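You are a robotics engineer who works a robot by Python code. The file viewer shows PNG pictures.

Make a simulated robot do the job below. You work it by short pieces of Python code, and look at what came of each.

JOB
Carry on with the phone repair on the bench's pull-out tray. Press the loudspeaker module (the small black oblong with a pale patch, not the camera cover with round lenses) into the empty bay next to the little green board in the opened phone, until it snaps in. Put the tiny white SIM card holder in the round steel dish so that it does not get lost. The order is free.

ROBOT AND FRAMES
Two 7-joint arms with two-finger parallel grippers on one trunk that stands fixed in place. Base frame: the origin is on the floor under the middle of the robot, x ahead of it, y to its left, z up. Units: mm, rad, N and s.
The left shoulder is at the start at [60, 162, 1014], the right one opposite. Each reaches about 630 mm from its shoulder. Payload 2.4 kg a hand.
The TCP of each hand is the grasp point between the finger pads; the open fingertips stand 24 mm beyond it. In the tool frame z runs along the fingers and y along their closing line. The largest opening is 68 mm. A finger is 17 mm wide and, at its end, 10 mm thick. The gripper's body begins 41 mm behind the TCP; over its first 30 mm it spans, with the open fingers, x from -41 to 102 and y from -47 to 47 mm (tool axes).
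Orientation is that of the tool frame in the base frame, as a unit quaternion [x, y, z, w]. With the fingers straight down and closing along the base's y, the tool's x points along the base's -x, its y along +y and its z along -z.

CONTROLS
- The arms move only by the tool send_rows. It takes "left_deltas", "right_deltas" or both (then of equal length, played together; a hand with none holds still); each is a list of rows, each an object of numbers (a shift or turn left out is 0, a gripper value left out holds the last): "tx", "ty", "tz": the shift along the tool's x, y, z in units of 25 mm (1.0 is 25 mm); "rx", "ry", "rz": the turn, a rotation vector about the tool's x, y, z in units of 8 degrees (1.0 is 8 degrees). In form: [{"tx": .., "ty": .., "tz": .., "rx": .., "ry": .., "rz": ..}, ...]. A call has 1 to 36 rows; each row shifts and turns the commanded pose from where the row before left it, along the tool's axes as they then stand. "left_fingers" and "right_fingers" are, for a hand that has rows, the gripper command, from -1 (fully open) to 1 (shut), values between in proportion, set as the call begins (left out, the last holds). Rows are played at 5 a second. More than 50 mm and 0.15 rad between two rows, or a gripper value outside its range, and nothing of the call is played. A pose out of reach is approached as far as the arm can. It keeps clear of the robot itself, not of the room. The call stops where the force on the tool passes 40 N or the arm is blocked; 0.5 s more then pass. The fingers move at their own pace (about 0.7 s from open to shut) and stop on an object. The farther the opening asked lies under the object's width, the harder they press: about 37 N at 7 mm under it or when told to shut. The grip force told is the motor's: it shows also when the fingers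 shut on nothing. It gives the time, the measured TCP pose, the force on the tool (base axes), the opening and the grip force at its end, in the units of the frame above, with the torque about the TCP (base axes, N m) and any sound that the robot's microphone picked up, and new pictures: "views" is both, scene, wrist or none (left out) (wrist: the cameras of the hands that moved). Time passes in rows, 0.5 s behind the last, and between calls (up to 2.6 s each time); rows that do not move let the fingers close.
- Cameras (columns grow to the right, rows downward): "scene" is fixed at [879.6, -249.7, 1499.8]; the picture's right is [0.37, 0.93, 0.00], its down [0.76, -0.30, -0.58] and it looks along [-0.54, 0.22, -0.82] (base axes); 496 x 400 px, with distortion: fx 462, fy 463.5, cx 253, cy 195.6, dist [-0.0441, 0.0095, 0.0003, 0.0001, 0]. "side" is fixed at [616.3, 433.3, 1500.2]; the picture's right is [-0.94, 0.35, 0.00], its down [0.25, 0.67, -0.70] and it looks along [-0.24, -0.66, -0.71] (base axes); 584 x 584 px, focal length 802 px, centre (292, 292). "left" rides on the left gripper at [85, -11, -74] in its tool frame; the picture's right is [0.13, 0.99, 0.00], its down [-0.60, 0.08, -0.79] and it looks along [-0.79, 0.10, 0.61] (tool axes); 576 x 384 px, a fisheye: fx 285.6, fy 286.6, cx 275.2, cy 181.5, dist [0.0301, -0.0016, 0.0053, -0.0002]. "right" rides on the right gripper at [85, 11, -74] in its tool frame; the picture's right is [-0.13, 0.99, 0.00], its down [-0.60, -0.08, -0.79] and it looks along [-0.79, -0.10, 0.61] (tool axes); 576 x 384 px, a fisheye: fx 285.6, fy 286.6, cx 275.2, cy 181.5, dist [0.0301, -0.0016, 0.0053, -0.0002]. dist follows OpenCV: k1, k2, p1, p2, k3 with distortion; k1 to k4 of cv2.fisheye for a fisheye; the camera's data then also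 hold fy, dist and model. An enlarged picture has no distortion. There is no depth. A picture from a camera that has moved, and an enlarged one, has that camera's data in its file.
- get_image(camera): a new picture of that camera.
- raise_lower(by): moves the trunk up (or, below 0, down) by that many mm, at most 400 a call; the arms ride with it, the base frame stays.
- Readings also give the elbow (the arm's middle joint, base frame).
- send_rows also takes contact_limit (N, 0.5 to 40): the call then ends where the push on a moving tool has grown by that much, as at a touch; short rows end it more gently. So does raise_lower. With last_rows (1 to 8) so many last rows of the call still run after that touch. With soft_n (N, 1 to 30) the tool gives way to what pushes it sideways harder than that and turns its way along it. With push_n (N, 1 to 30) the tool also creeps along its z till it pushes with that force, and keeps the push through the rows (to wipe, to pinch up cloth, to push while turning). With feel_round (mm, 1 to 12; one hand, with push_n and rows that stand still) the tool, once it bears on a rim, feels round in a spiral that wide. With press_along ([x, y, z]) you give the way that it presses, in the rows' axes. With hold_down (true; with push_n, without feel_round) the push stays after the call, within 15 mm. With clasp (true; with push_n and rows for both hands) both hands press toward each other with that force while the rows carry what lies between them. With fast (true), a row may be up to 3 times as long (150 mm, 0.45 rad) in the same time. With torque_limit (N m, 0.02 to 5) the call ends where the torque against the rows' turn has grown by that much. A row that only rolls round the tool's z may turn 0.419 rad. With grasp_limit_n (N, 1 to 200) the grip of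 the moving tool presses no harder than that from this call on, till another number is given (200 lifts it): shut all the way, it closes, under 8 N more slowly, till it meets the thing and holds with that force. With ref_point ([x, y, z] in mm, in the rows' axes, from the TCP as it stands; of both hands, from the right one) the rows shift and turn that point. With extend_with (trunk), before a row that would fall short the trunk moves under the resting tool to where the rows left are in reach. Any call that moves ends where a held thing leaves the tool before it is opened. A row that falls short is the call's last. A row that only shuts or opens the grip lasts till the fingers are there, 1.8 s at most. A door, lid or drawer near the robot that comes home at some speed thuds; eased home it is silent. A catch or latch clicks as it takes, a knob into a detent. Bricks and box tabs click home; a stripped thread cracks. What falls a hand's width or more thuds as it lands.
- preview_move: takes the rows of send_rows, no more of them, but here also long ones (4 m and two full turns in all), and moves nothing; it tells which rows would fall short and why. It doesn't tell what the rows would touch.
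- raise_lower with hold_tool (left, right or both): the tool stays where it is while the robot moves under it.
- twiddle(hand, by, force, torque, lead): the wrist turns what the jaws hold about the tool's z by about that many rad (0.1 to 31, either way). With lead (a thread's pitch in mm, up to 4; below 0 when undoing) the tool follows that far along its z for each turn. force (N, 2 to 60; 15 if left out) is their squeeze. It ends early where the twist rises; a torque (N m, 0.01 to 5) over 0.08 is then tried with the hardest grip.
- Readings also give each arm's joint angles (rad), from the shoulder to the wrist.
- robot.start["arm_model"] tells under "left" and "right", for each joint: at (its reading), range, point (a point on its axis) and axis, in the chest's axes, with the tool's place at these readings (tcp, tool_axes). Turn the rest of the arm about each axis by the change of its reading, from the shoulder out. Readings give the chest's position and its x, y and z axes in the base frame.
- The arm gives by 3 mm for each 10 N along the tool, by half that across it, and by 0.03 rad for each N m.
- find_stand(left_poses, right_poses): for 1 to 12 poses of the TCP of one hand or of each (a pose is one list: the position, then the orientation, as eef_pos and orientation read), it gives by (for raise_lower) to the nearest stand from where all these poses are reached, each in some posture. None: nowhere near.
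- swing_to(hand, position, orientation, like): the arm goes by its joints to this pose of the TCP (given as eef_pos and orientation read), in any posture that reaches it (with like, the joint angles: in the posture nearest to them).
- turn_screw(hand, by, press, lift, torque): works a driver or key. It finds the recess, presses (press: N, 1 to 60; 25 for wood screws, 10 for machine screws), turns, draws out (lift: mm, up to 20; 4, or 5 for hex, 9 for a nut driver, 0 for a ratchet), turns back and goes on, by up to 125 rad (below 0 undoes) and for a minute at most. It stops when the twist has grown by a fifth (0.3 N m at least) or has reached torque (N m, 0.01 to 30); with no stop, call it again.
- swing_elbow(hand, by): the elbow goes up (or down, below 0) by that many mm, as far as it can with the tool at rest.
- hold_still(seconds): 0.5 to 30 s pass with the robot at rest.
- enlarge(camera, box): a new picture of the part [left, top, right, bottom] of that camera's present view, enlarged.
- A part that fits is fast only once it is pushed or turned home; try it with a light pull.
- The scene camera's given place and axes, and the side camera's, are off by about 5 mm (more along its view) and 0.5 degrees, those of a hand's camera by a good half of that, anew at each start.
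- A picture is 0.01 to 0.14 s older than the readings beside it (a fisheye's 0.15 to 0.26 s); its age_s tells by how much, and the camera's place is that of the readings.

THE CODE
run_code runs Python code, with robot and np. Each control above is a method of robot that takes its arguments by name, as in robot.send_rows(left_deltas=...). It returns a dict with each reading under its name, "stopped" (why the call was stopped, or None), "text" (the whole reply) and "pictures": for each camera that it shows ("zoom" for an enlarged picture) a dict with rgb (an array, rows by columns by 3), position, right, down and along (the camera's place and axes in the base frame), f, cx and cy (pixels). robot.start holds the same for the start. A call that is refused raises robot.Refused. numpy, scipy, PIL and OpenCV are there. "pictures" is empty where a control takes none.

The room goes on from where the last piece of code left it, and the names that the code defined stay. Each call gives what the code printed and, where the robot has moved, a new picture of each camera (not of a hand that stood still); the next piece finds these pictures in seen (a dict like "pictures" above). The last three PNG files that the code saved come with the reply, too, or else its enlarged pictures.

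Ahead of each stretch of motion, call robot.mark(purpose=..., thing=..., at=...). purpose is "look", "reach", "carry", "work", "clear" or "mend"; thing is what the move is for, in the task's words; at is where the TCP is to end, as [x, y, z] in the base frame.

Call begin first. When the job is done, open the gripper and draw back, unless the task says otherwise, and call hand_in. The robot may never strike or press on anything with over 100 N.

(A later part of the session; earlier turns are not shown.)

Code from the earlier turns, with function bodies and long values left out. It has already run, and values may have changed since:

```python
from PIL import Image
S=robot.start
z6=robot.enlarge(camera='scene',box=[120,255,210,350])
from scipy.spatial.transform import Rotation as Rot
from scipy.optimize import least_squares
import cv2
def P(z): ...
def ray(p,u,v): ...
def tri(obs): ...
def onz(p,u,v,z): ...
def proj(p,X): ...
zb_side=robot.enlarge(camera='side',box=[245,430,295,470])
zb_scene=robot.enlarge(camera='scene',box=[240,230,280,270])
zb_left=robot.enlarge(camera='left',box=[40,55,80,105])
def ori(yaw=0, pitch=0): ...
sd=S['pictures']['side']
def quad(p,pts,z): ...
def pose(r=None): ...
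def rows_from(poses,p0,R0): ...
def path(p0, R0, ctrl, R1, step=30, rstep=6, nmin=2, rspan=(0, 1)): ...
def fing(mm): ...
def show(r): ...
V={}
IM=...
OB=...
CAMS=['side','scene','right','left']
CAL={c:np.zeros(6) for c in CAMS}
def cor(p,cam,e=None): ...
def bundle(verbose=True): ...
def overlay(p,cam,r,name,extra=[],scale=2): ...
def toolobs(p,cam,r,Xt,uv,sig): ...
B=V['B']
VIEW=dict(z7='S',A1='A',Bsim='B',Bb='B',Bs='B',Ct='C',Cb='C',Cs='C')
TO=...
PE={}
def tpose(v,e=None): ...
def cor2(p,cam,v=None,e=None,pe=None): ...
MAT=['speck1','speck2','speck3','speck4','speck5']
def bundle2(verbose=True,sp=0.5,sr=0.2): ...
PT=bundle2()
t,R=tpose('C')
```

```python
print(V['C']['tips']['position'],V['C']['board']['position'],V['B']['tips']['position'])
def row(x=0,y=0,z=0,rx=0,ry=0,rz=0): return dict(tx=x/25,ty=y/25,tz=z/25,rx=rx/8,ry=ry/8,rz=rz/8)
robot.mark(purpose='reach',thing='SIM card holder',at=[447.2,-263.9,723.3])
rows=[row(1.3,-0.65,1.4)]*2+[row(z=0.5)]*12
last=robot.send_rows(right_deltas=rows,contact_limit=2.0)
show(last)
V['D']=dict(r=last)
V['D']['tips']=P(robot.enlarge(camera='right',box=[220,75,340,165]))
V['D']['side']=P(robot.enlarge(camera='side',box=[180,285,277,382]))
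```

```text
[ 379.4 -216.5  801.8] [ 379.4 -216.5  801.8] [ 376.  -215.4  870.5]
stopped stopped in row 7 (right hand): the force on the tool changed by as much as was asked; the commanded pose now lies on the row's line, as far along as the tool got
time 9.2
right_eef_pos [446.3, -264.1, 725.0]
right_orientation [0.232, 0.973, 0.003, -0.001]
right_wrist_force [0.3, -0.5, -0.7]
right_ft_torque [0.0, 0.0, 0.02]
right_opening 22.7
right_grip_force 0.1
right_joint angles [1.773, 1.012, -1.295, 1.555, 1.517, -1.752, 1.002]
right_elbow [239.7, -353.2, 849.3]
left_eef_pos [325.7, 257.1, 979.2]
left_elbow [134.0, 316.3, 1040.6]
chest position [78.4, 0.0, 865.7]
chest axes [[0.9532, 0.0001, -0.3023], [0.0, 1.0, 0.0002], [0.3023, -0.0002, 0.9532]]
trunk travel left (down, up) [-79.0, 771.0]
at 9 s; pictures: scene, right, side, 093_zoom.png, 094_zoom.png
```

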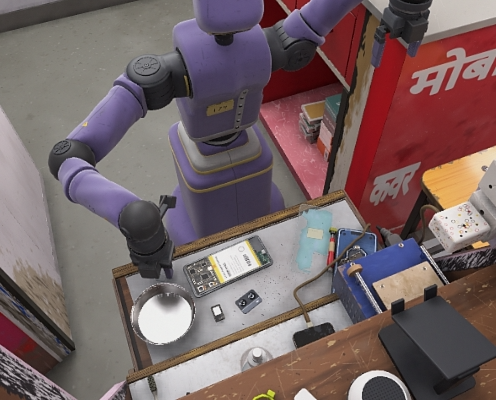

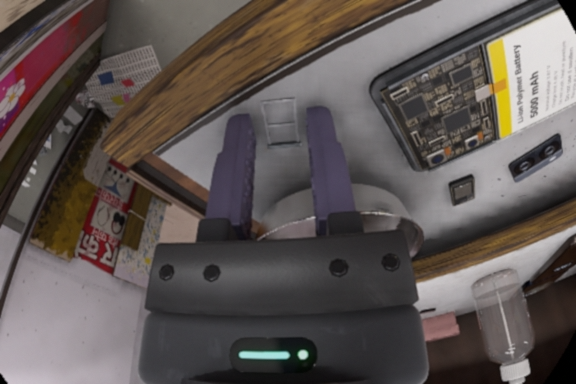

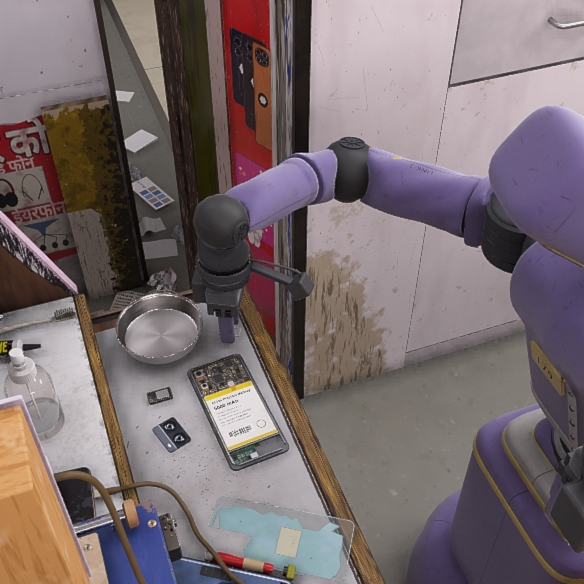

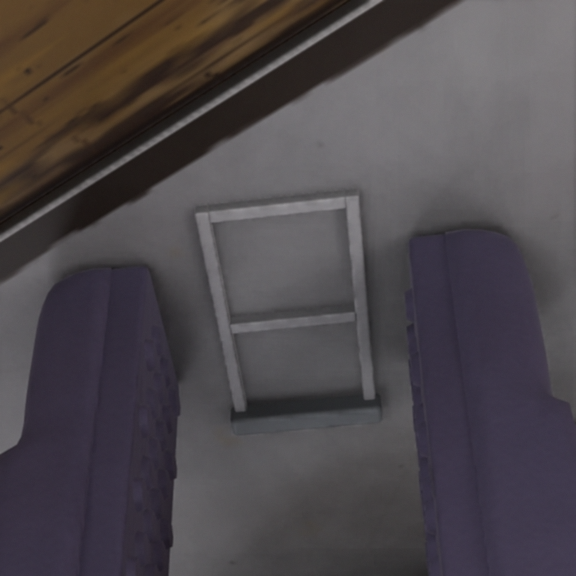

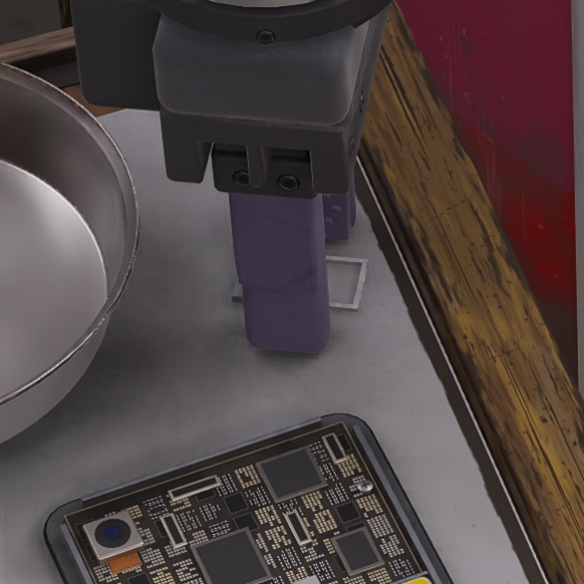

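```python
V['D']['board']=P(robot.enlarge(camera='right',box=[360,20,500,165]))
def patch(q,X,half=5,res=0.1):
    g=np.arange(-half,half+1e-6,res);xx,yy=np.meshgrid(g,g)
    D=np.stack([X[0]+xx,X[1]+yy,np.full_like(xx,X[2])],-1)-q['position']
    z=D@q['along'];u=q['cx']+q['f']*(D@q['right'])/z;v=q['cy']+q['f']*(D@q['down'])/z
    return cv2.remap(cv2.cvtColor(np.ascontiguousarray(q['rgb']),cv2.COLOR_RGB2GRAY).astype(np.float32),u.astype(np.float32),v.astype(np.float32),cv2.INTER_CUBIC,borderMode=cv2.BORDER_REPLICATE)
def find(n,ref,q,half=3,search=4):
    qr=cor2(IM[ref][1],IM[ref][0],VIEW.get(ref));X=PT[n]
    T=patch(qr,X,half);I=patch(q,X,half+search)
    m=cv2.matchTemplate(I,T,cv2.TM_CCOEFF_NORMED);j,i=np.unravel_index(m.argmax(),m.shape)
    d=(np.array([i,j])-(m.shape[0]-1)/2)*0.1
    return tuple(proj(q,X+[d[0],d[1],0])),float(m.max())
def addview(key,v,p,feats):
    IM[key]=('right',p);VIEW[key]=v;q=cor2(p,'right',v)
    for n,ref,hf in feats:
        uv,s=find(n,ref,q,hf);print(n,np.array(uv),round(s,2))
        if s>0.7: OB[n][key]=uv
addview('Db','D',V['D']['board'],[('lens','Cb',4),('lens2','Cb',4),('screw','Cb',2),('chip','Cb',9)])
IM['Dt']=('right',V['D']['tips']);VIEW['Dt']='D'
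for n,uv in dict(sim=(293.5,322.5),simc1=(195,212),simc2=(358,194),speck4=(319,146),speck5=(555,215)).items(): OB[n]['Dt']=uv
TO+= [('side','D',V['D']['side'],[0,20.9,24],(286,351),.4),('side','D',V['D']['side'],[8,-11.8,24],(348.5,240.5),.4)]
PT=bundle2(False,sp=0.8)
t,R=tpose('D');print(t,'sim in tool',R.inv().apply(PT['sim']-t),'mat',PT['speck4'],PT['sim'],CAL['right'])
```

```text
lens [231.36 531.2 ] 0.99
lens2 [362.03 480.55] 0.99
screw [209.39 294.92] 0.97
chip [308.67 415.41] 0.96
A [-0.5  -0.82 -0.37 -0.18 -0.27  0.03] [0.5  0.52 0.58 0.13 0.13 0.11]
B [ 0.04 -0.71 -1.36  0.04  0.17 -0.04] [0.4  0.42 0.44 0.14 0.13 0.09]
C [ 0.48  0.53  2.07 -0.03  0.08 -0.05] [0.42 0.43 0.46 0.14 0.13 0.1 ]
D [ 0.32  0.83 -0.23  0.03  0.08 -0.04] [0.43 0.43 0.47 0.16 0.16 0.12]
S [-0.23  0.39  0.04  0.09 -0.04 -0.01] [0.61 0.65 0.72 0.14 0.13 0.11]
cost 166.4512478192539 169
[ 446.62 -263.27  724.77] sim in tool [-0.57 -0.58 24.53] mat [ 431.94 -251.25  699.73] [ 446.82 -263.88  700.23] [-3.31 -0.47  0.13 -0.12  0.01  0.14]
at 9 s; pictures: 096_zoom.png
```

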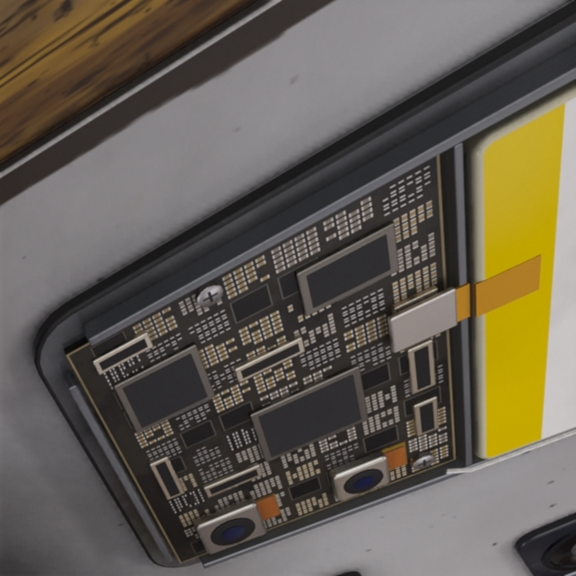

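```python
robot.mark(purpose='reach',thing='SIM card holder',at=[446.5,-264.3,724.4])
last=robot.send_rows(right_deltas=[row(0,-0.3,0.4),row(),row(),row()])
show(last);print([ (k,v) for k,v in last.items() if 'mean' in k]); print(last['text'][-400:])
```

```text
stopped None
time 10.0
right_eef_pos [446.0, -263.1, 724.5]
right_orientation [0.232, 0.973, 0.002, 0.0]
right_wrist_force [2.6, 0.0, 1.3]
right_ft_torque [-0.04, -0.03, 0.01]
right_opening 23.0
right_grip_force 0.1
right_joint angles [1.772, 1.016, -1.295, 1.562, 1.517, -1.752, 1.002]
right_elbow [241.2, -353.3, 854.2]
left_eef_pos [325.7, 257.3, 979.1]
left_elbow [134.0, 316.3, 1040.6]
chest position [78.5, 0.2, 865.8]
chest axes [[0.9532, 0.0001, -0.3024], [-0.0001, 1.0, 0.0], [0.3024, 0.0, 0.9532]]
trunk travel left (down, up) [-79.0, 771.0]
[('left_mean force', [-0.18, -0.11, 0.24]), ('right_mean force', [1.56, 0.04, 1.52])]
: [-0.04, -0.03, 0.01]
right_opening: 23.0
right_grip_force: 0.1
right_joint angles: [1.772, 1.016, -1.295, 1.562, 1.517, -1.752, 1.002]
right_elbow: [241.2, -353.3, 854.2]
right joints allow a turn about the tool's z of: [1.92, -4.014]
trunk travel left (down, up): [-79.0, 771.0]
chest position: [78.5, 0.2, 865.8]
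chest axes: [[0.9532, 0.0001, -0.3024], [-0.0001, 1.0, 0.0], [0.3024, 0.0, 0.9532]]
at 10 s; pictures: scene, side
```

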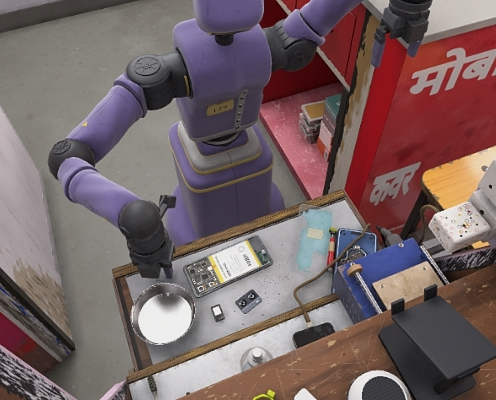

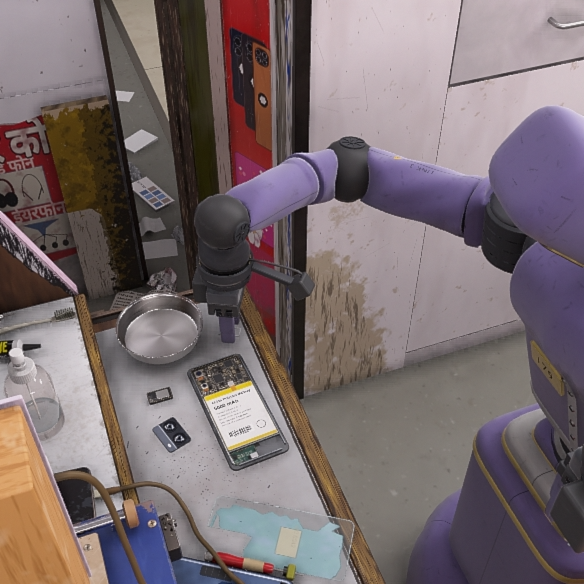

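```python
robot.mark(purpose='reach',thing='SIM card holder',at=[446.5,-264,724.5])
last=robot.send_rows(right_deltas=[row()],right_fingers=1,grasp_limit_n=8)
show(last)
V['E']=dict(r=last)
V['E']['tips']=P(robot.enlarge(camera='right',box=[220,75,340,165]))
# dish
for p,c,pts in ((P(z6),'scene',[(240,114),(107,255),(376,222),(225,370),(150,160),(330,145),(345,305),(140,335)]),(sd,'side',[(116,325),(160,292),(203,324),(160,358)])):
  for z in (720,725,730):
    X=np.array([onz(cor(p,c),u,v,z) for u,v in pts])[:,:2]
    s=least_squares(lambda c:np.linalg.norm(X-c[:2],axis=1)-c[2],[540,-270,60]);print(z,s.x)
```

```text
stopped None
time 11.2
right_eef_pos [445.8, -263.1, 724.8]
right_orientation [0.236, 0.972, 0.002, 0.002]
right_wrist_force [0.3, 0.5, 0.2]
right_ft_torque [-0.01, -0.02, 0.03]
right_opening 14.1
right_grip_force 9.7
right_joint angles [1.772, 1.018, -1.295, 1.566, 1.513, -1.752, 1.014]
right_elbow [241.2, -353.3, 854.2]
left_eef_pos [325.7, 257.1, 979.2]
left_elbow [134.0, 316.3, 1040.6]
chest position [78.4, 0.0, 865.7]
chest axes [[0.9532, 0.0, -0.3024], [0.0, 1.0, 0.0002], [0.3024, -0.0002, 0.9532]]
trunk travel left (down, up) [-79.0, 771.0]
720 [ 529.43 -281.38   56.51]
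725 [ 531.66 -281.14   56.14]
730 [ 533.89 -280.9    55.78]
720 [ 533.17 -291.27   57.64]
725 [ 533.69 -286.63   57.27]
730 [ 534.22 -281.99   56.9 ]
at 11 s; pictures: scene, right, side, 100_zoom.png
```

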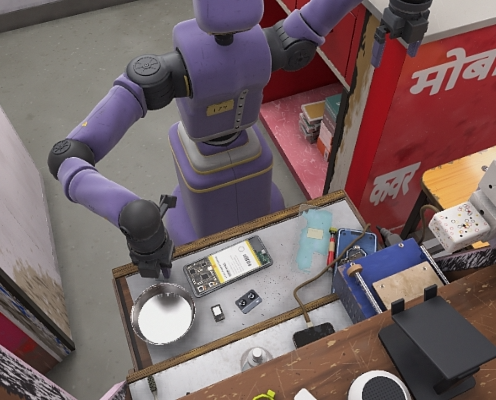

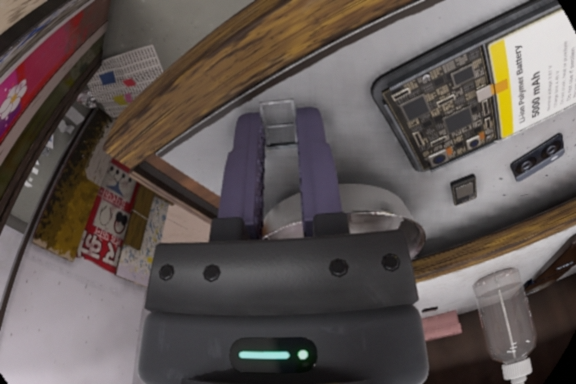

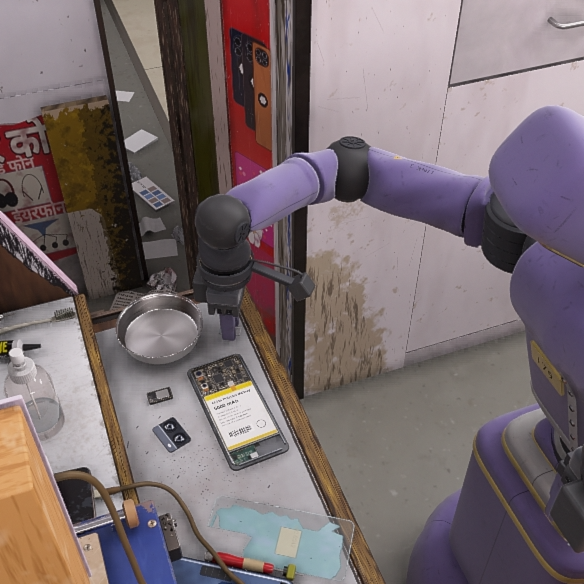

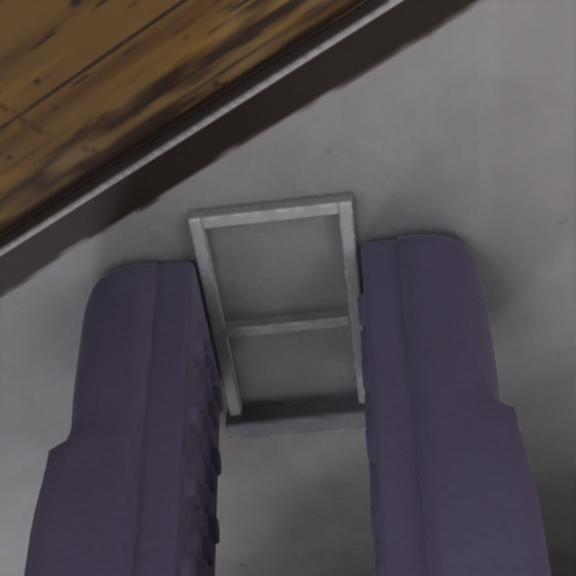

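```python
robot.mark(purpose='carry',thing='SIM card holder',at=[526,-278,727])
pc,Rc=np.array([446.3,-263.6,724.5]),ori(-27,0)
ps=path(pc,Rc,[[446,-263.6,797],[526,-278,797],[526,-278,732]],ori(-20,0),step=18)
rows=rows_from(ps,pc,Rc)
pv=robot.preview_move(right_deltas=rows)['text'];print(len(rows),pv)
if pv.startswith('every'):
    last=robot.send_rows(right_deltas=rows);pc,Rc=ps[-1]
    show(last)
    V['F']=dict(r=last)
    V['F']['tips']=P(robot.enlarge(camera='right',box=[220,75,340,165]))
    V['F']['side']=P(robot.enlarge(camera='side',box=[110,280,207,377]))
```

```text
13 every row is in reach
stopped None
time 14.1
right_eef_pos [526.6, -279.2, 734.0]
right_orientation [0.175, 0.985, 0.0, 0.005]
right_wrist_force [2.6, -0.7, 9.8]
right_ft_torque [0.0, 0.02, 0.0]
right_opening 14.1
right_grip_force 9.6
right_joint angles [1.869, 0.634, -1.302, 0.789, 1.375, -1.744, 0.489]
right_elbow [300.7, -282.6, 867.4]
left_eef_pos [325.8, 257.8, 978.8]
left_elbow [137.6, 316.8, 1042.4]
chest position [79.1, 0.1, 866.9]
chest axes [[0.9534, -0.0001, -0.3018], [-0.0001, 1.0, -0.0006], [0.3018, 0.0006, 0.9534]]
trunk travel left (down, up) [-79.0, 771.0]
at 14 s; pictures: scene, right, side, 104_zoom.png, 105_zoom.png
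```

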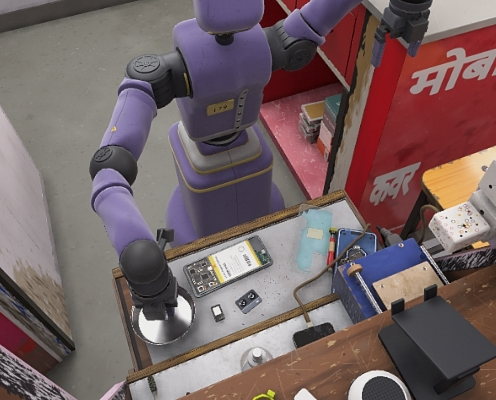

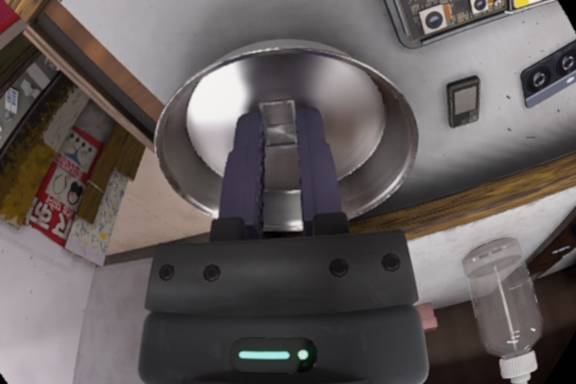

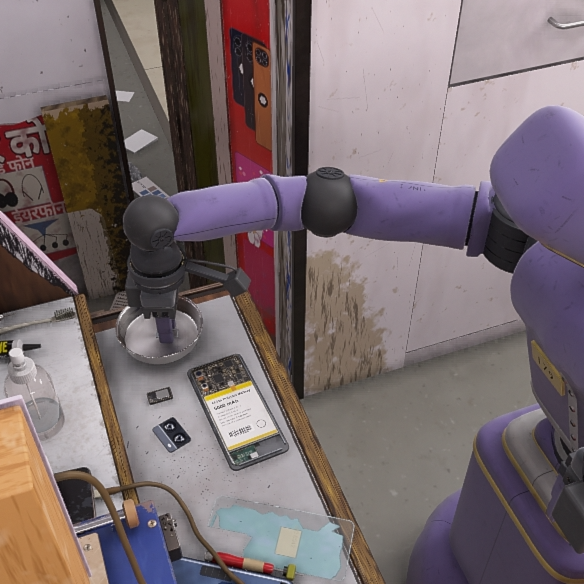

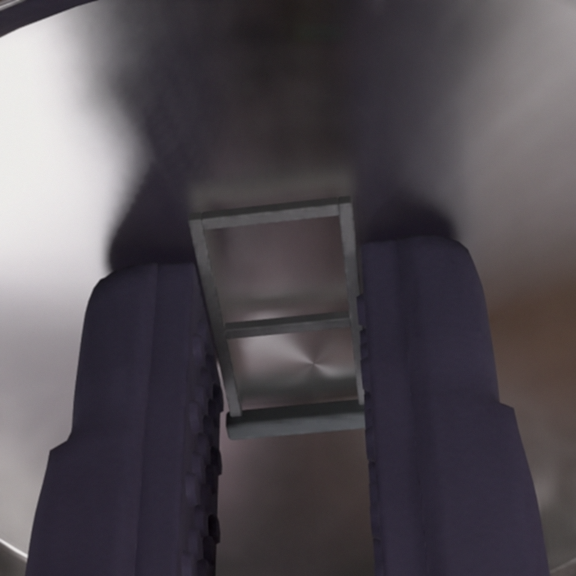

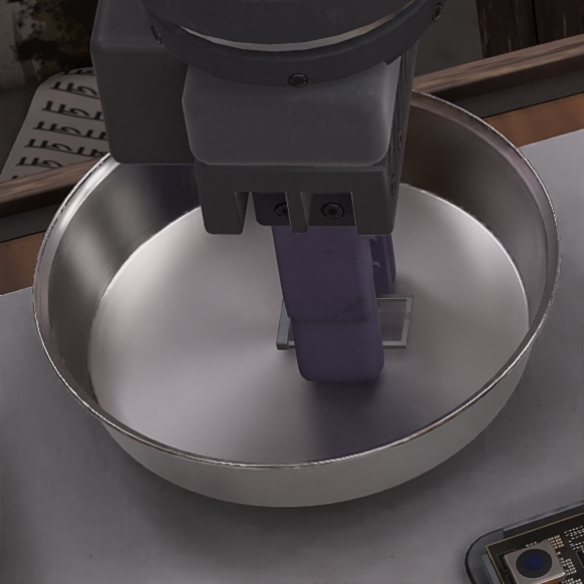

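```python
V['F']['spk']=P(robot.enlarge(camera='right',box=[425,60,505,140]))
robot.mark(purpose='clear',thing='SIM card holder',at=[526,-278,735.5])
last=robot.send_rows(right_deltas=[row(z=-3.3),row(),row()],right_fingers=fing(26));pc=pc+[0,0,3.3]
show(last)
V['G']=dict(r=last)
V['G']['side']=P(robot.enlarge(camera='side',box=[110,280,207,377]))
V['G']['tips']=P(robot.enlarge(camera='right',box=[220,75,340,165]))
V['G']['spk']=P(robot.enlarge(camera='right',box=[425,60,505,140]))
```

```text
stopped None
time 14.8
right_eef_pos [526.8, -278.7, 734.2]
right_orientation [0.175, 0.985, 0.001, 0.0]
right_wrist_force [-1.3, 1.0, 2.7]
right_ft_torque [0.05, -0.01, 0.0]
right_opening 26.1
right_grip_force 0.0
right_joint angles [1.874, 0.616, -1.304, 0.759, 1.375, -1.751, 0.475]
right_elbow [303.6, -281.1, 869.4]
left_eef_pos [326.2, 257.5, 978.9]
left_elbow [134.1, 315.8, 1041.0]
chest position [79.4, -0.0, 866.6]
chest axes [[0.9532, -0.0001, -0.3024], [0.0, 1.0, -0.0005], [0.3024, 0.0005, 0.9532]]
trunk travel left (down, up) [-79.0, 771.0]
at 15 s; pictures: scene, right, side, 109_zoom.png, 110_zoom.png, 111_zoom.png
```

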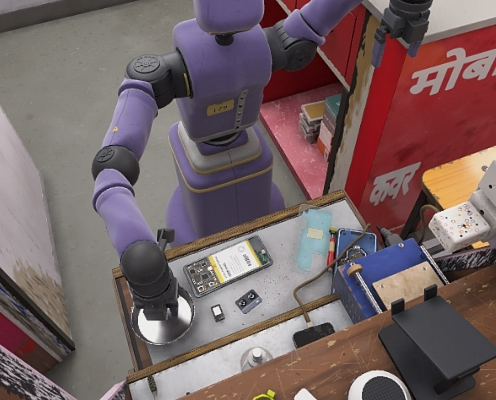

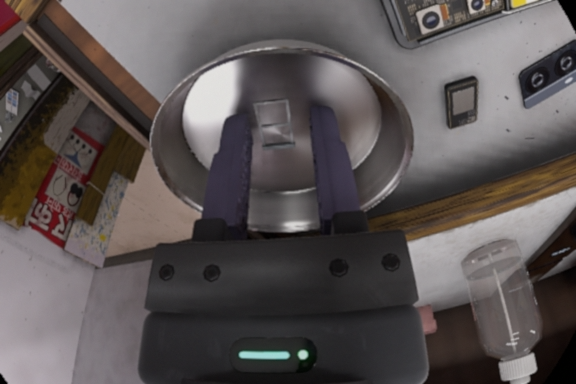

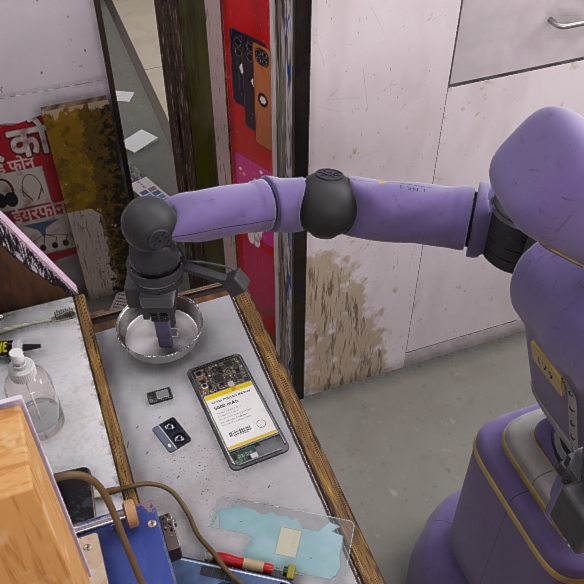

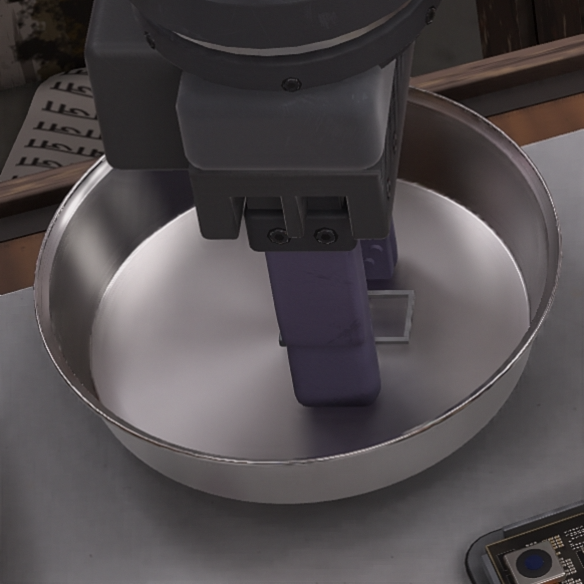

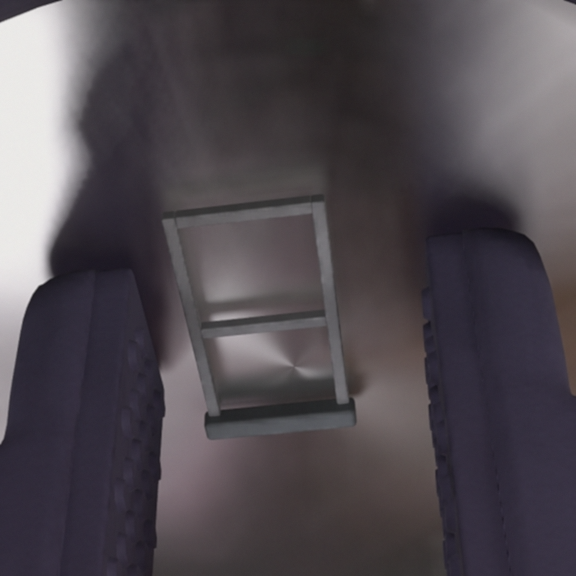

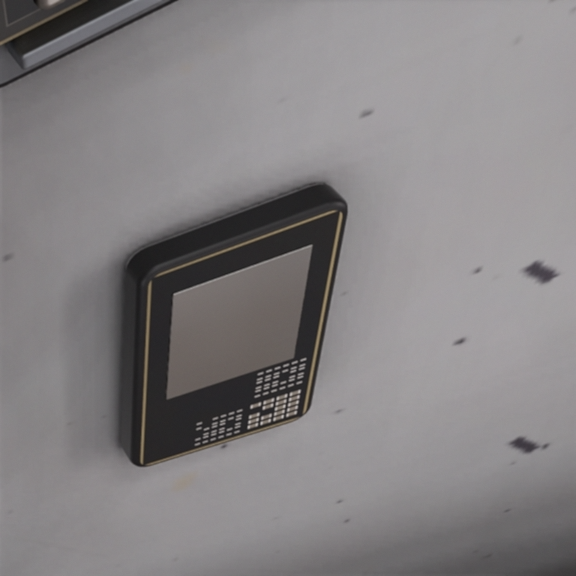

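```python
def crop(p,box,name,s=3,gam=1.0):
    a=np.array(p['rgb'])[box[1]:box[3],box[0]:box[2]]
    a=(255*(a/255.)**gam).astype(np.uint8)
    a=cv2.resize(a,None,fx=s,fy=s,interpolation=cv2.INTER_CUBIC);Image.fromarray(a).save(name)
crop(P(zb_side),[80,60,530,420],'a.png',s=2.5)
crop(P(zb_scene),[100,40,380,350],'b.png',s=4)
crop(P(zb_left),[100,110,480,490],'c.png',s=3)
```

```text
at 15 s; pictures: a.png, b.png, c.png
```

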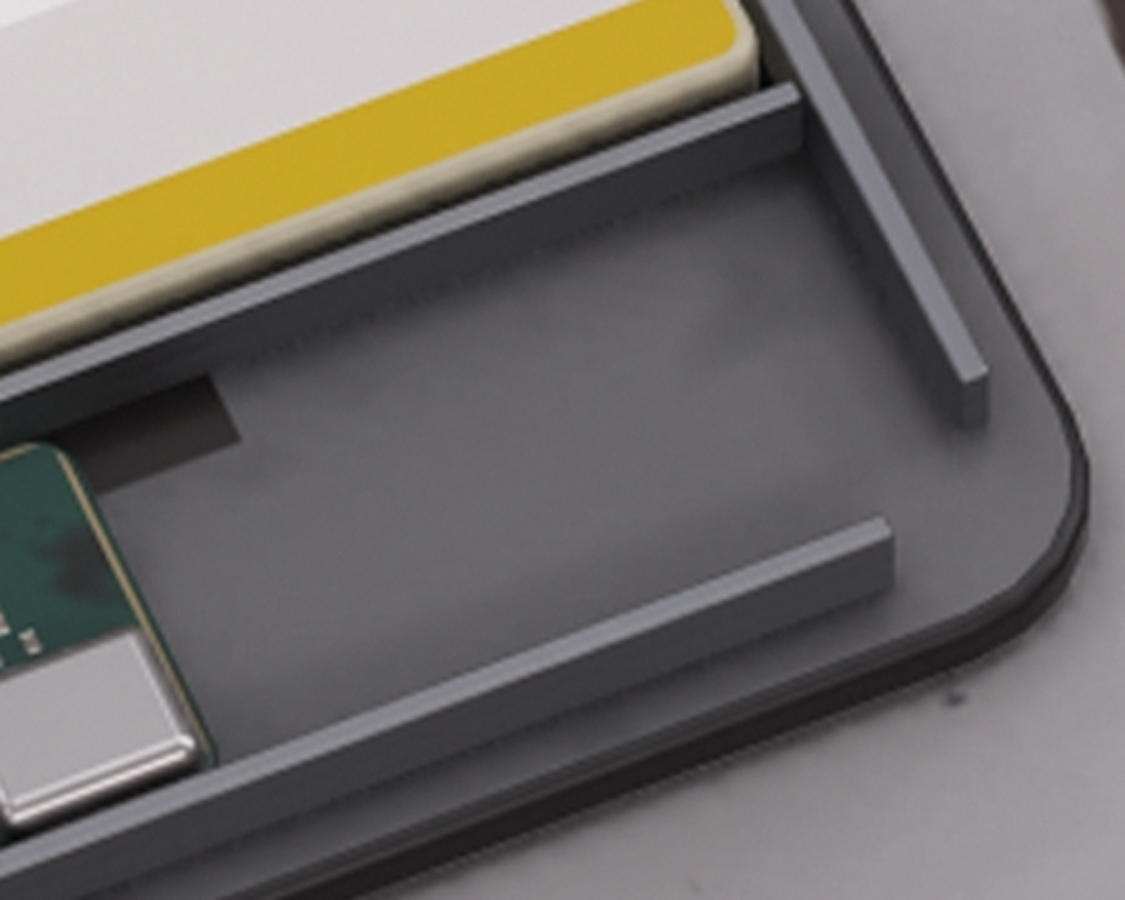

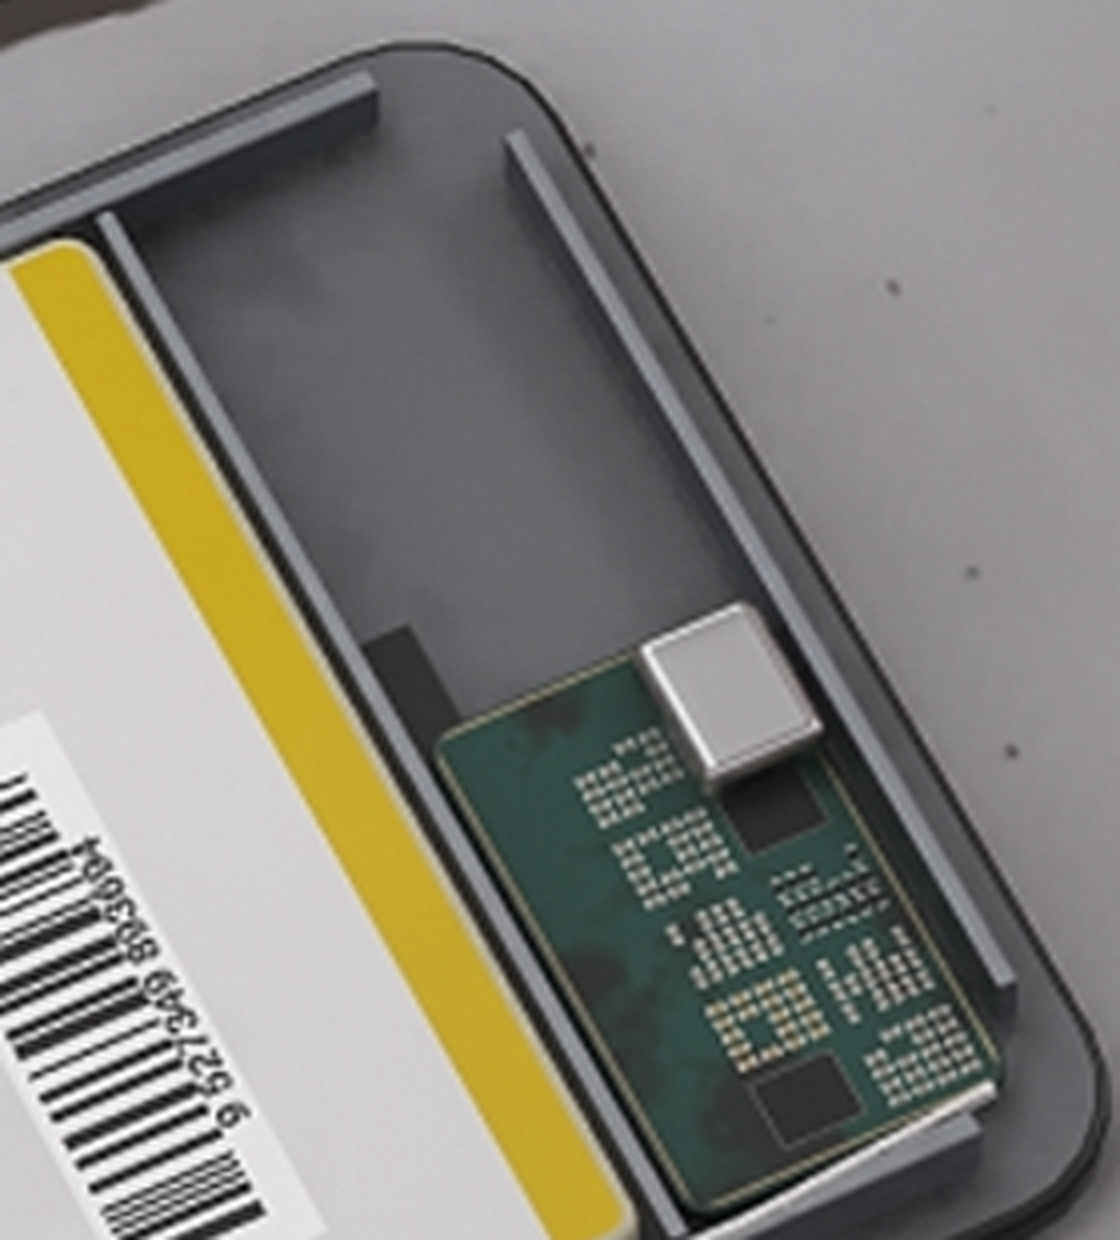

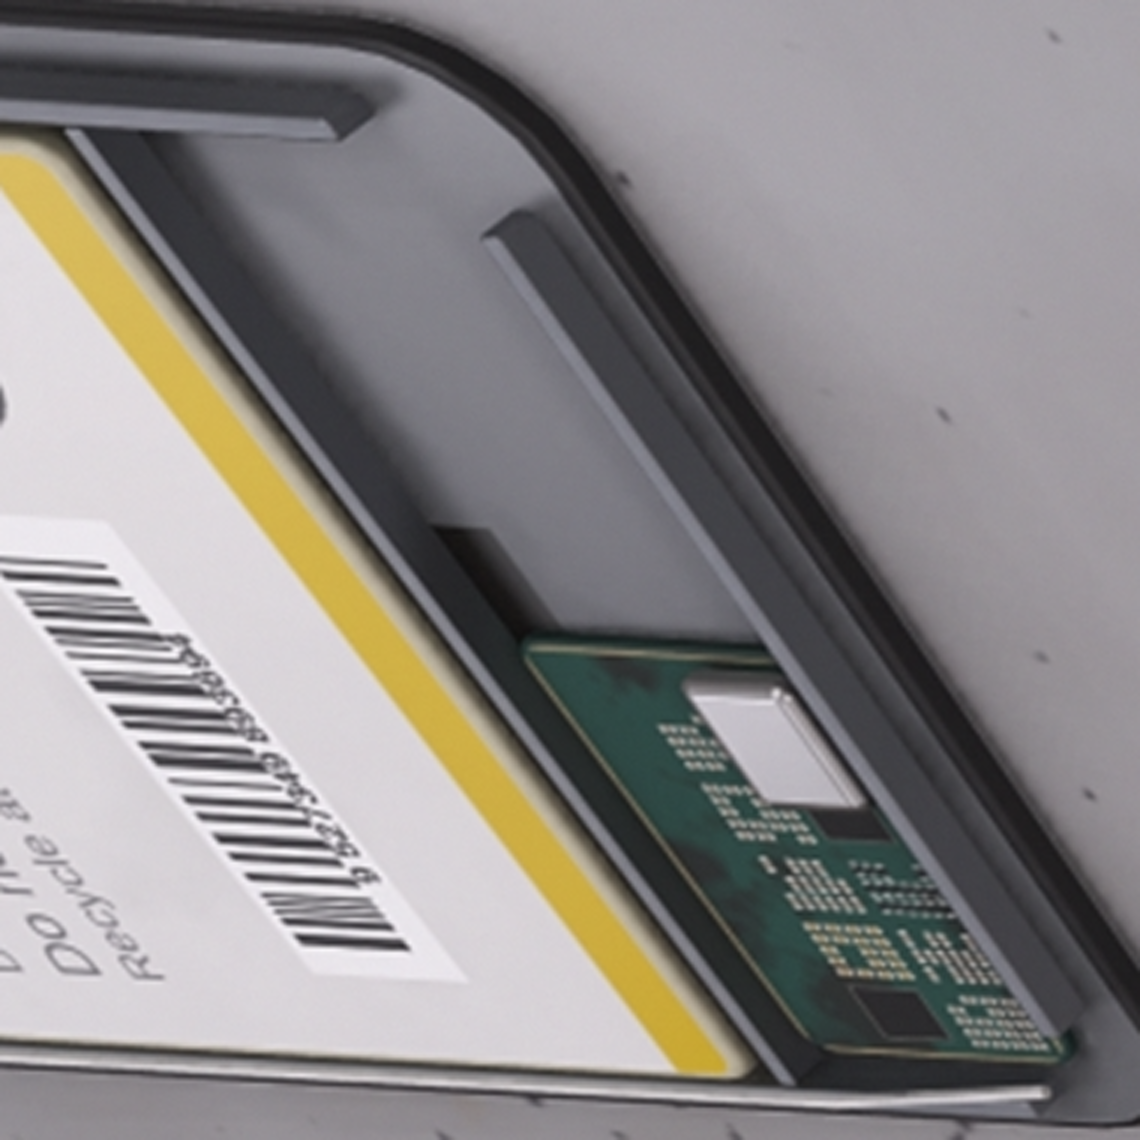

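```python
a_=lambda u,v:(80+(u+.5)/2.5-.5,60+(v+.5)/2.5-.5)
b_=lambda u,v:(100+(u+.5)/4-.5,40+(v+.5)/4-.5)
c_=lambda u,v:(100+(u+.5)/3-.5,110+(v+.5)/3-.5)
OB['swEnd']=dict(zbs=a_(964,381),zbc=b_(378,91),zbl=c_(338,140))      # side wall end, inner top
OB['bwEnd']=dict(zbs=a_(882,516),zbc=b_(504,136),zbl=c_(481,238))      # bottom wall near end, inner top
OB['bwEnd2']=dict(z9=(139,396),zbc=b_(999,987),zbl=c_(1040,1037))
OB['ribEnd']=dict(zbs=a_(801,97),zbc=b_(110,211))
OB['flex']=dict(zbs=a_(242,440),zbc=b_(410,623),zbl=c_(487,527))
OB['speck6']=dict(zbs=a_(954,698),zbc=b_(590,149),zbl=c_(624,179))
OB['speck7']=dict(zbs=(374,469.5),zbc=b_(893,287),zbl=c_(943,414))
OB['speck8']=dict(zbs=(101,509.5),zbc=b_(1011,750),zbl=c_(1090,794))
OB['speck9']=dict(zbs=(205.5,497),zbc=b_(972,572),zbl=c_(1042,657))
OB['gchip']=dict(z9=(113,350.5),zbc=b_(806,1100),zbl=c_(897,1011))
MAT+=['speck6','speck7','speck8','speck9']
IM['Gs']=('right',V['G']['spk']);VIEW['Gs']='G'
OB['speck1']['Gs']=(541,271);OB['speck2']['Gs']=(524,444)
OB['p1']=dict(z2=(274,121),z5=(109,185),Gs=(173.5,294))
OB['p2']=dict(z2=(289.5,169),z5=(147,171),Gs=(313,245))
OB['p3']=dict(z2=(211,191),z5=(165,216),Gs=(292,360))
OB['p4']=dict(z2=(198,141),z5=(126,231),Gs=(167,398.5))
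PT=bundle2(True,sp=0.8)
g=cor2(V['G']['spk'],'right','G')
zt=np.mean([PT[k][2] for k in ('p1','p2','p3','p4')]);print(zt)
quad(g,[(173.5,294),(313,245),(292,360),(167,398.5)],zt)
quad(g,[(149.5,280),(343.5,206.5),(306,414),(141.5,463.5)],zt)
```

```text
side [-0.21 -0.68  4.12 -0.13 -0.01  0.  ] [2.06 1.89 2.58 0.11 0.12 0.11]
scene [ 3.27 -2.96  3.3   0.5  -0.16  0.54] [1.97 1.73 2.22 0.11 0.13 0.12]
right [-3.34 -0.44  0.17 -0.1   0.02  0.16] [0.31 0.32 0.46 0.13 0.13 0.12]
left [-3.77 -2.43  1.17  0.27  0.19 -0.09] [1.53 1.42 1.7  0.16 0.14 0.14]
A [-0.62 -0.77 -0.5  -0.17 -0.24  0.05] [0.48 0.49 0.56 0.13 0.12 0.11]
B [-0.14 -0.54 -1.44  0.05  0.2  -0.03] [0.38 0.39 0.42 0.13 0.13 0.09]
C [ 0.27  0.75  2.   -0.03  0.1  -0.03] [0.38 0.38 0.43 0.14 0.13 0.09]
D [ 0.11  1.04 -0.3   0.03  0.09 -0.02] [0.39 0.38 0.43 0.16 0.16 0.12]
G [ 0.79 -0.62  0.43 -0.   -0.1  -0.1 ] [0.58 0.48 0.58 0.18 0.18 0.14]
S [-0.28  0.42  0.01  0.1  -0.02  0.01] [0.61 0.65 0.71 0.14 0.13 0.1 ]
lens [ 505.69 -203.93  706.52] {'z1': 0.4, 'z4': 1.4, 'z7': 0.8, 'z8': 1.7, 'A1': 1.0, 'Bb': 0.3, 'Cb': 1.5, 'Db': 0.4}
lens2 [ 504.26 -182.97  706.63] {'z1': 0.7, 'z4': 1.5, 'z7': 0.9, 'A1': 0.8, 'Bb': 0.9, 'Cb': 0.4, 'Db': 0.3}
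patch [ 555.71 -190.69  703.45] {'z2': 0.9, 'z5': 0.5, 'z7': 0.5, 'z8': 0.8, 'A1': 0.4, 'Bs': 1.9, 'Cs': 0.7}
flash [ 566.26 -116.04  701.87] {'z2': 0.4, 'z5': 0.5, 'z8': 0.3, 'A1': 0.8, 'Bs': 0.4, 'Cs': 0.3}
speck1 [ 567.13 -160.81  699.67] {'z2': 1.0, 'z5': 0.4, 'z7': 1.0, 'A1': 0.6, 'Bs': 0.8, 'Cs': 0.2, 'Gs': 0.6}
speck2 [ 595.61 -156.1   699.65] {'z2': 0.2, 'z5': 0.3, 'z7': 0.5, 'A1': 0.5, 'Bs': 0.3, 'Cs': 1.1, 'Gs': 0.3}
speck3 [ 593.05 -116.55  699.69] {'z2': 0.3, 'z5': 0.3, 'A1': 0.2, 'Bs': 0.4, 'Cs': 0.4}
sim [ 446.6  -263.65  700.18] {'z3': 0.5, 'z6': 0.5, 'z7': 0.3, 'Bsim': 0.3, 'Ct': 1.5, 'Dt': 1.3}
screw [ 451.97 -198.89  705.47] {'z1': 1.1, 'z4': 0.5, 'z7': 0.7, 'Bb': 0.5, 'Cb': 0.7, 'Db': 0.4}
chip [ 484.12 -189.1   705.24] {'z1': 2.7, 'z4': 1.1, 'z7': 1.7, 'z8': 1.9, 'A1': 0.8, 'Bb': 1.9, 'Cb': 0.8, 'Db': 0.2}
circle [ 456.56 -104.4   707.11] {'z9': 0.3, 'zbc': 0.2, 'zbl': 0.3}
usb [477.95 -66.6  706.12] {'zbs': 0.6, 'zbc': 1.2, 'zbl': 0.3}
simc1 [ 430.8  -263.76  700.32] {'Bsim': 0.2, 'Ct': 0.2, 'z3': 0.4, 'z7': 0.9, 'z6': 1.2, 'Dt': 0.8}
simc2 [ 437.61 -250.78  700.25] {'Bsim': 0.9, 'Ct': 0.8, 'z3': 1.4, 'z7': 1.9, 'z6': 1.5, 'Dt': 1.0}
speck4 [ 431.72 -251.04  699.68] {'Bsim': 0.6, 'Ct': 0.4, 'Dt': 1.0}
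speck5 [ 450.21 -237.34  699.66] {'Bsim': 0.4, 'Ct': 0.3, 'Dt': 0.8}
swEnd [439.48 -69.35 706.06] {'zbs': 0.6, 'zbc': 0.9, 'zbl': 0.5}
bwEnd [444.65 -64.49 706.13] {'zbs': 0.3, 'zbc': 0.5, 'zbl': 0.3}
bwEnd2 [498.22 -60.7  706.33] {'z9': 0.6, 'zbc': 0.3, 'zbl': 0.6}
ribEnd [440.93 -84.45 705.93] {'zbs': 0.0, 'zbc': 0.1}
flex [466.7  -78.91 702.65] {'zbs': 0.3, 'zbc': 0.5, 'zbl': 0.5}
speck6 [443.47 -59.42 699.68] {'zbs': 0.4, 'zbc': 0.4, 'zbl': 0.5}
speck7 [456.66 -48.33 699.66] {'zbs': 0.1, 'zbc': 0.2, 'zbl': 0.3}
speck8 [483.28 -53.36 699.67] {'zbs': 0.2, 'zbc': 0.5, 'zbl': 0.5}
speck9 [473.24 -51.13 699.67] {'zbs': 0.2, 'zbc': 0.3, 'zbl': 0.5}
gchip [499.18 -71.39 704.06] {'z9': 0.3, 'zbc': 0.2, 'zbl': 0.4}
p1 [ 548.3  -196.54  703.76] {'z2': 0.2, 'z5': 0.4, 'Gs': 0.1}
p2 [ 548.45 -184.6   703.74] {'z2': 0.8, 'z5': 0.4, 'Gs': 0.4}
p3 [ 563.56 -184.72  703.7 ] {'z2': 0.6, 'z5': 1.0, 'Gs': 0.5}
p4 [ 563.05 -196.58  703.84] {'z2': 1.2, 'z5': 0.9, 'Gs': 0.6}
cost 182.57155333798343 217
703.7615507997264
 c [ 555.85 -190.61  703.76] len [11.94 15.06 11.76 14.77] ang [  89.11   -0.65  -92.31 -179.94]
 c [ 558.95 -190.64  703.76] len [16.22 27.85 16.3  27.15] ang [  90.91    0.18  -91.54 -179.97]
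at 15 s; pictures: none, as the robot has not moved
```

```python
def tcp_for(tip,R): return np.array(tip)-R.apply([0,0,24])
for pit in (0,2,3,4,5,6):
    R1=ori(0,pit);e=tcp_for([557.5,-190.6,709],R1)
    ps=path(pc,Rc,[[526,-278,790],[526,-255,785],[e[0]-8,-185,795],e],R1,step=18)
    ps2=ps+[(tcp_for([557.5,-190.6,702],R1),R1)]
    print(pit,len(ps),robot.preview_move(right_deltas=rows_from(ps2,pc,Rc))['text'])
print(np.array([p for p,_ in ps]))
```

```text
0 13 every row is in reach
2 13 every row is in reach
3 13 every row is in reach
4 13 every row is in reach
5 13 every row is in reach
6 13 every row is in reach
[[ 526.   -277.98  737.89]
 [ 526.01 -277.66  745.11]
 [ 526.12 -276.09  756.  ]
 [ 526.75 -270.73  768.77]
 [ 528.9  -258.54  778.67]
 [ 532.68 -242.13  782.33]
 [ 537.45 -225.16  780.9 ]
 [ 542.66 -209.78  775.04]
 [ 547.58 -198.29  765.1 ]
 [ 551.28 -192.25  753.16]
 [ 553.52 -190.42  742.56]
 [ 554.65 -190.41  735.43]
 [ 554.99 -190.6   732.87]]
at 15 s; pictures: scene, side
```

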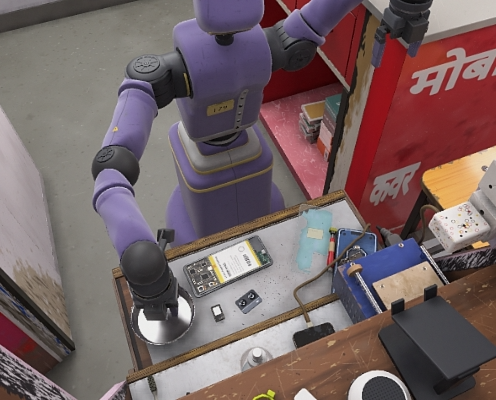

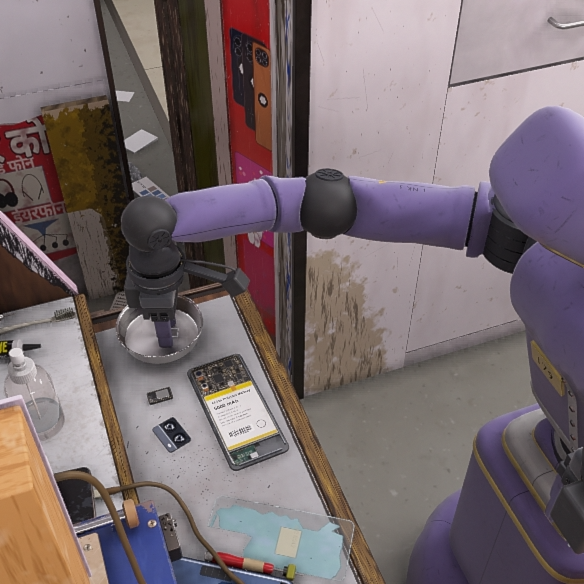

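```python
M=S['arm_model']['right']
pts=np.array(M['point']);ax=np.array(M['axis'])
for q in (0.035,0.1,0.2,0.3,0.4,0.5,0.6,0.759,1.562):
    w=pts[3]+Rot.from_rotvec(ax[3]*(q-M['at'][3])).apply(pts[5]-pts[3]);print(q,np.linalg.norm(w-pts[1]))
sh=np.array(last['chest position'])+np.array(last['chest axes']).T@pts[1];print(sh)
for pit in (0,1,2,3,4):
    R1=ori(0,pit);print(pit,[np.linalg.norm(np.array([557.5,-190.6,z])-R1.apply([0,0,190])-sh) for z in (702,709,730)])
```

```text
0.035 460.7509030956101
0.1 461.94806243314883
0.2 462.8385138108523
0.3 462.5740841074006
0.4 461.15543728964957
0.5 458.5861356159684
0.6 454.87263120336473
0.759 446.6362071375183
1.562 363.7390471843699
[  94.43 -162.    861.81]
0 [np.float64(464.9332926971104), np.float64(465.4402840517534), np.float64(467.58713850808266)]
1 [np.float64(461.62883051889474), np.float64(462.1390087358548), np.float64(464.2998191715203)]
2 [np.float64(458.3217410748993), np.float64(458.83427215259087), np.float64(461.00661837050694)]
3 [np.float64(455.0129854379991), np.float64(455.52701658589683), np.float64(457.70842313310055)]
4 [np.float64(451.7035459490794), np.float64(452.2182052468291), np.float64(454.40614031693787)]
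at 15 s; pictures: none, as the robot has not moved
```

```python
R1=ori(0,2);e=tcp_for([557.5,-190.6,708],R1)
ps=path(pc,Rc,[[526,-278,785],[524,-255,785],[e[0]-6,-184,790],e],R1,step=18,rspan=(0.1,0.75))
print(np.array([np.r_[p,np.linalg.norm(p-R.apply([0,0,166])-sh)] for p,R in ps]))
rows=rows_from(ps,pc,Rc)
pv=robot.preview_move(right_deltas=rows)['text'];print(len(rows),pv)
if pv.startswith('every'):
    robot.mark(purpose='reach',thing='loudspeaker module',at=[float(a) for a in e])
    last=robot.send_rows(right_deltas=rows);pc,Rc=ps[-1]
    show(last)
    V['H']=dict(r=last)
    V['H']['tips']=P(robot.enlarge(camera='right',box=[220,65,340,165]))
    V['H']['wide']=P(robot.enlarge(camera='right',box=[220,0,440,200]))
    V['H']['side']=P(robot.enlarge(camera='side',box=[110,330,207,427]))
```

```text
[[ 526.   -277.98  737.84  448.85]
 [ 525.98 -277.61  744.91  449.46]
 [ 526.03 -275.79  755.53  450.01]
 [ 526.65 -269.8   767.7   450.12]
 [ 528.98 -257.29  776.65  450.14]
 [ 533.1  -241.21  779.81  450.61]
 [ 538.32 -224.75  778.27  451.81]
 [ 543.98 -209.82  772.65  453.56]
 [ 549.25 -198.43  763.29  455.51]
 [ 553.16 -192.19  751.86  457.38]
 [ 555.38 -190.3   741.5   458.31]
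 [ 556.38 -190.37  734.5   458.67]
 [ 556.66 -190.6   731.99  458.75]]
13 every row is in reach
stopped None
time 17.9
right_eef_pos [558.3, -190.3, 732.3]
right_orientation [0.001, 1.0, -0.001, 0.018]
right_wrist_force [-0.1, 1.0, -0.5]
right_ft_torque [0.0, 0.0, -0.03]
right_opening 26.2
right_grip_force 0.1
right_joint angles [1.888, 0.319, -1.283, 0.559, 1.318, -1.696, 0.222]
right_elbow [327.1, -213.4, 870.6]
left_eef_pos [326.1, 257.7, 978.9]
left_elbow [135.0, 318.6, 1040.8]
chest position [78.6, 0.1, 864.0]
chest axes [[0.953, -0.0002, -0.303], [0.0, 1.0, -0.0006], [0.303, 0.0006, 0.953]]
trunk travel left (down, up) [-79.0, 771.0]
at 18 s; pictures: scene, right, side, 122_zoom.png, 123_zoom.png, 124_zoom.png
```

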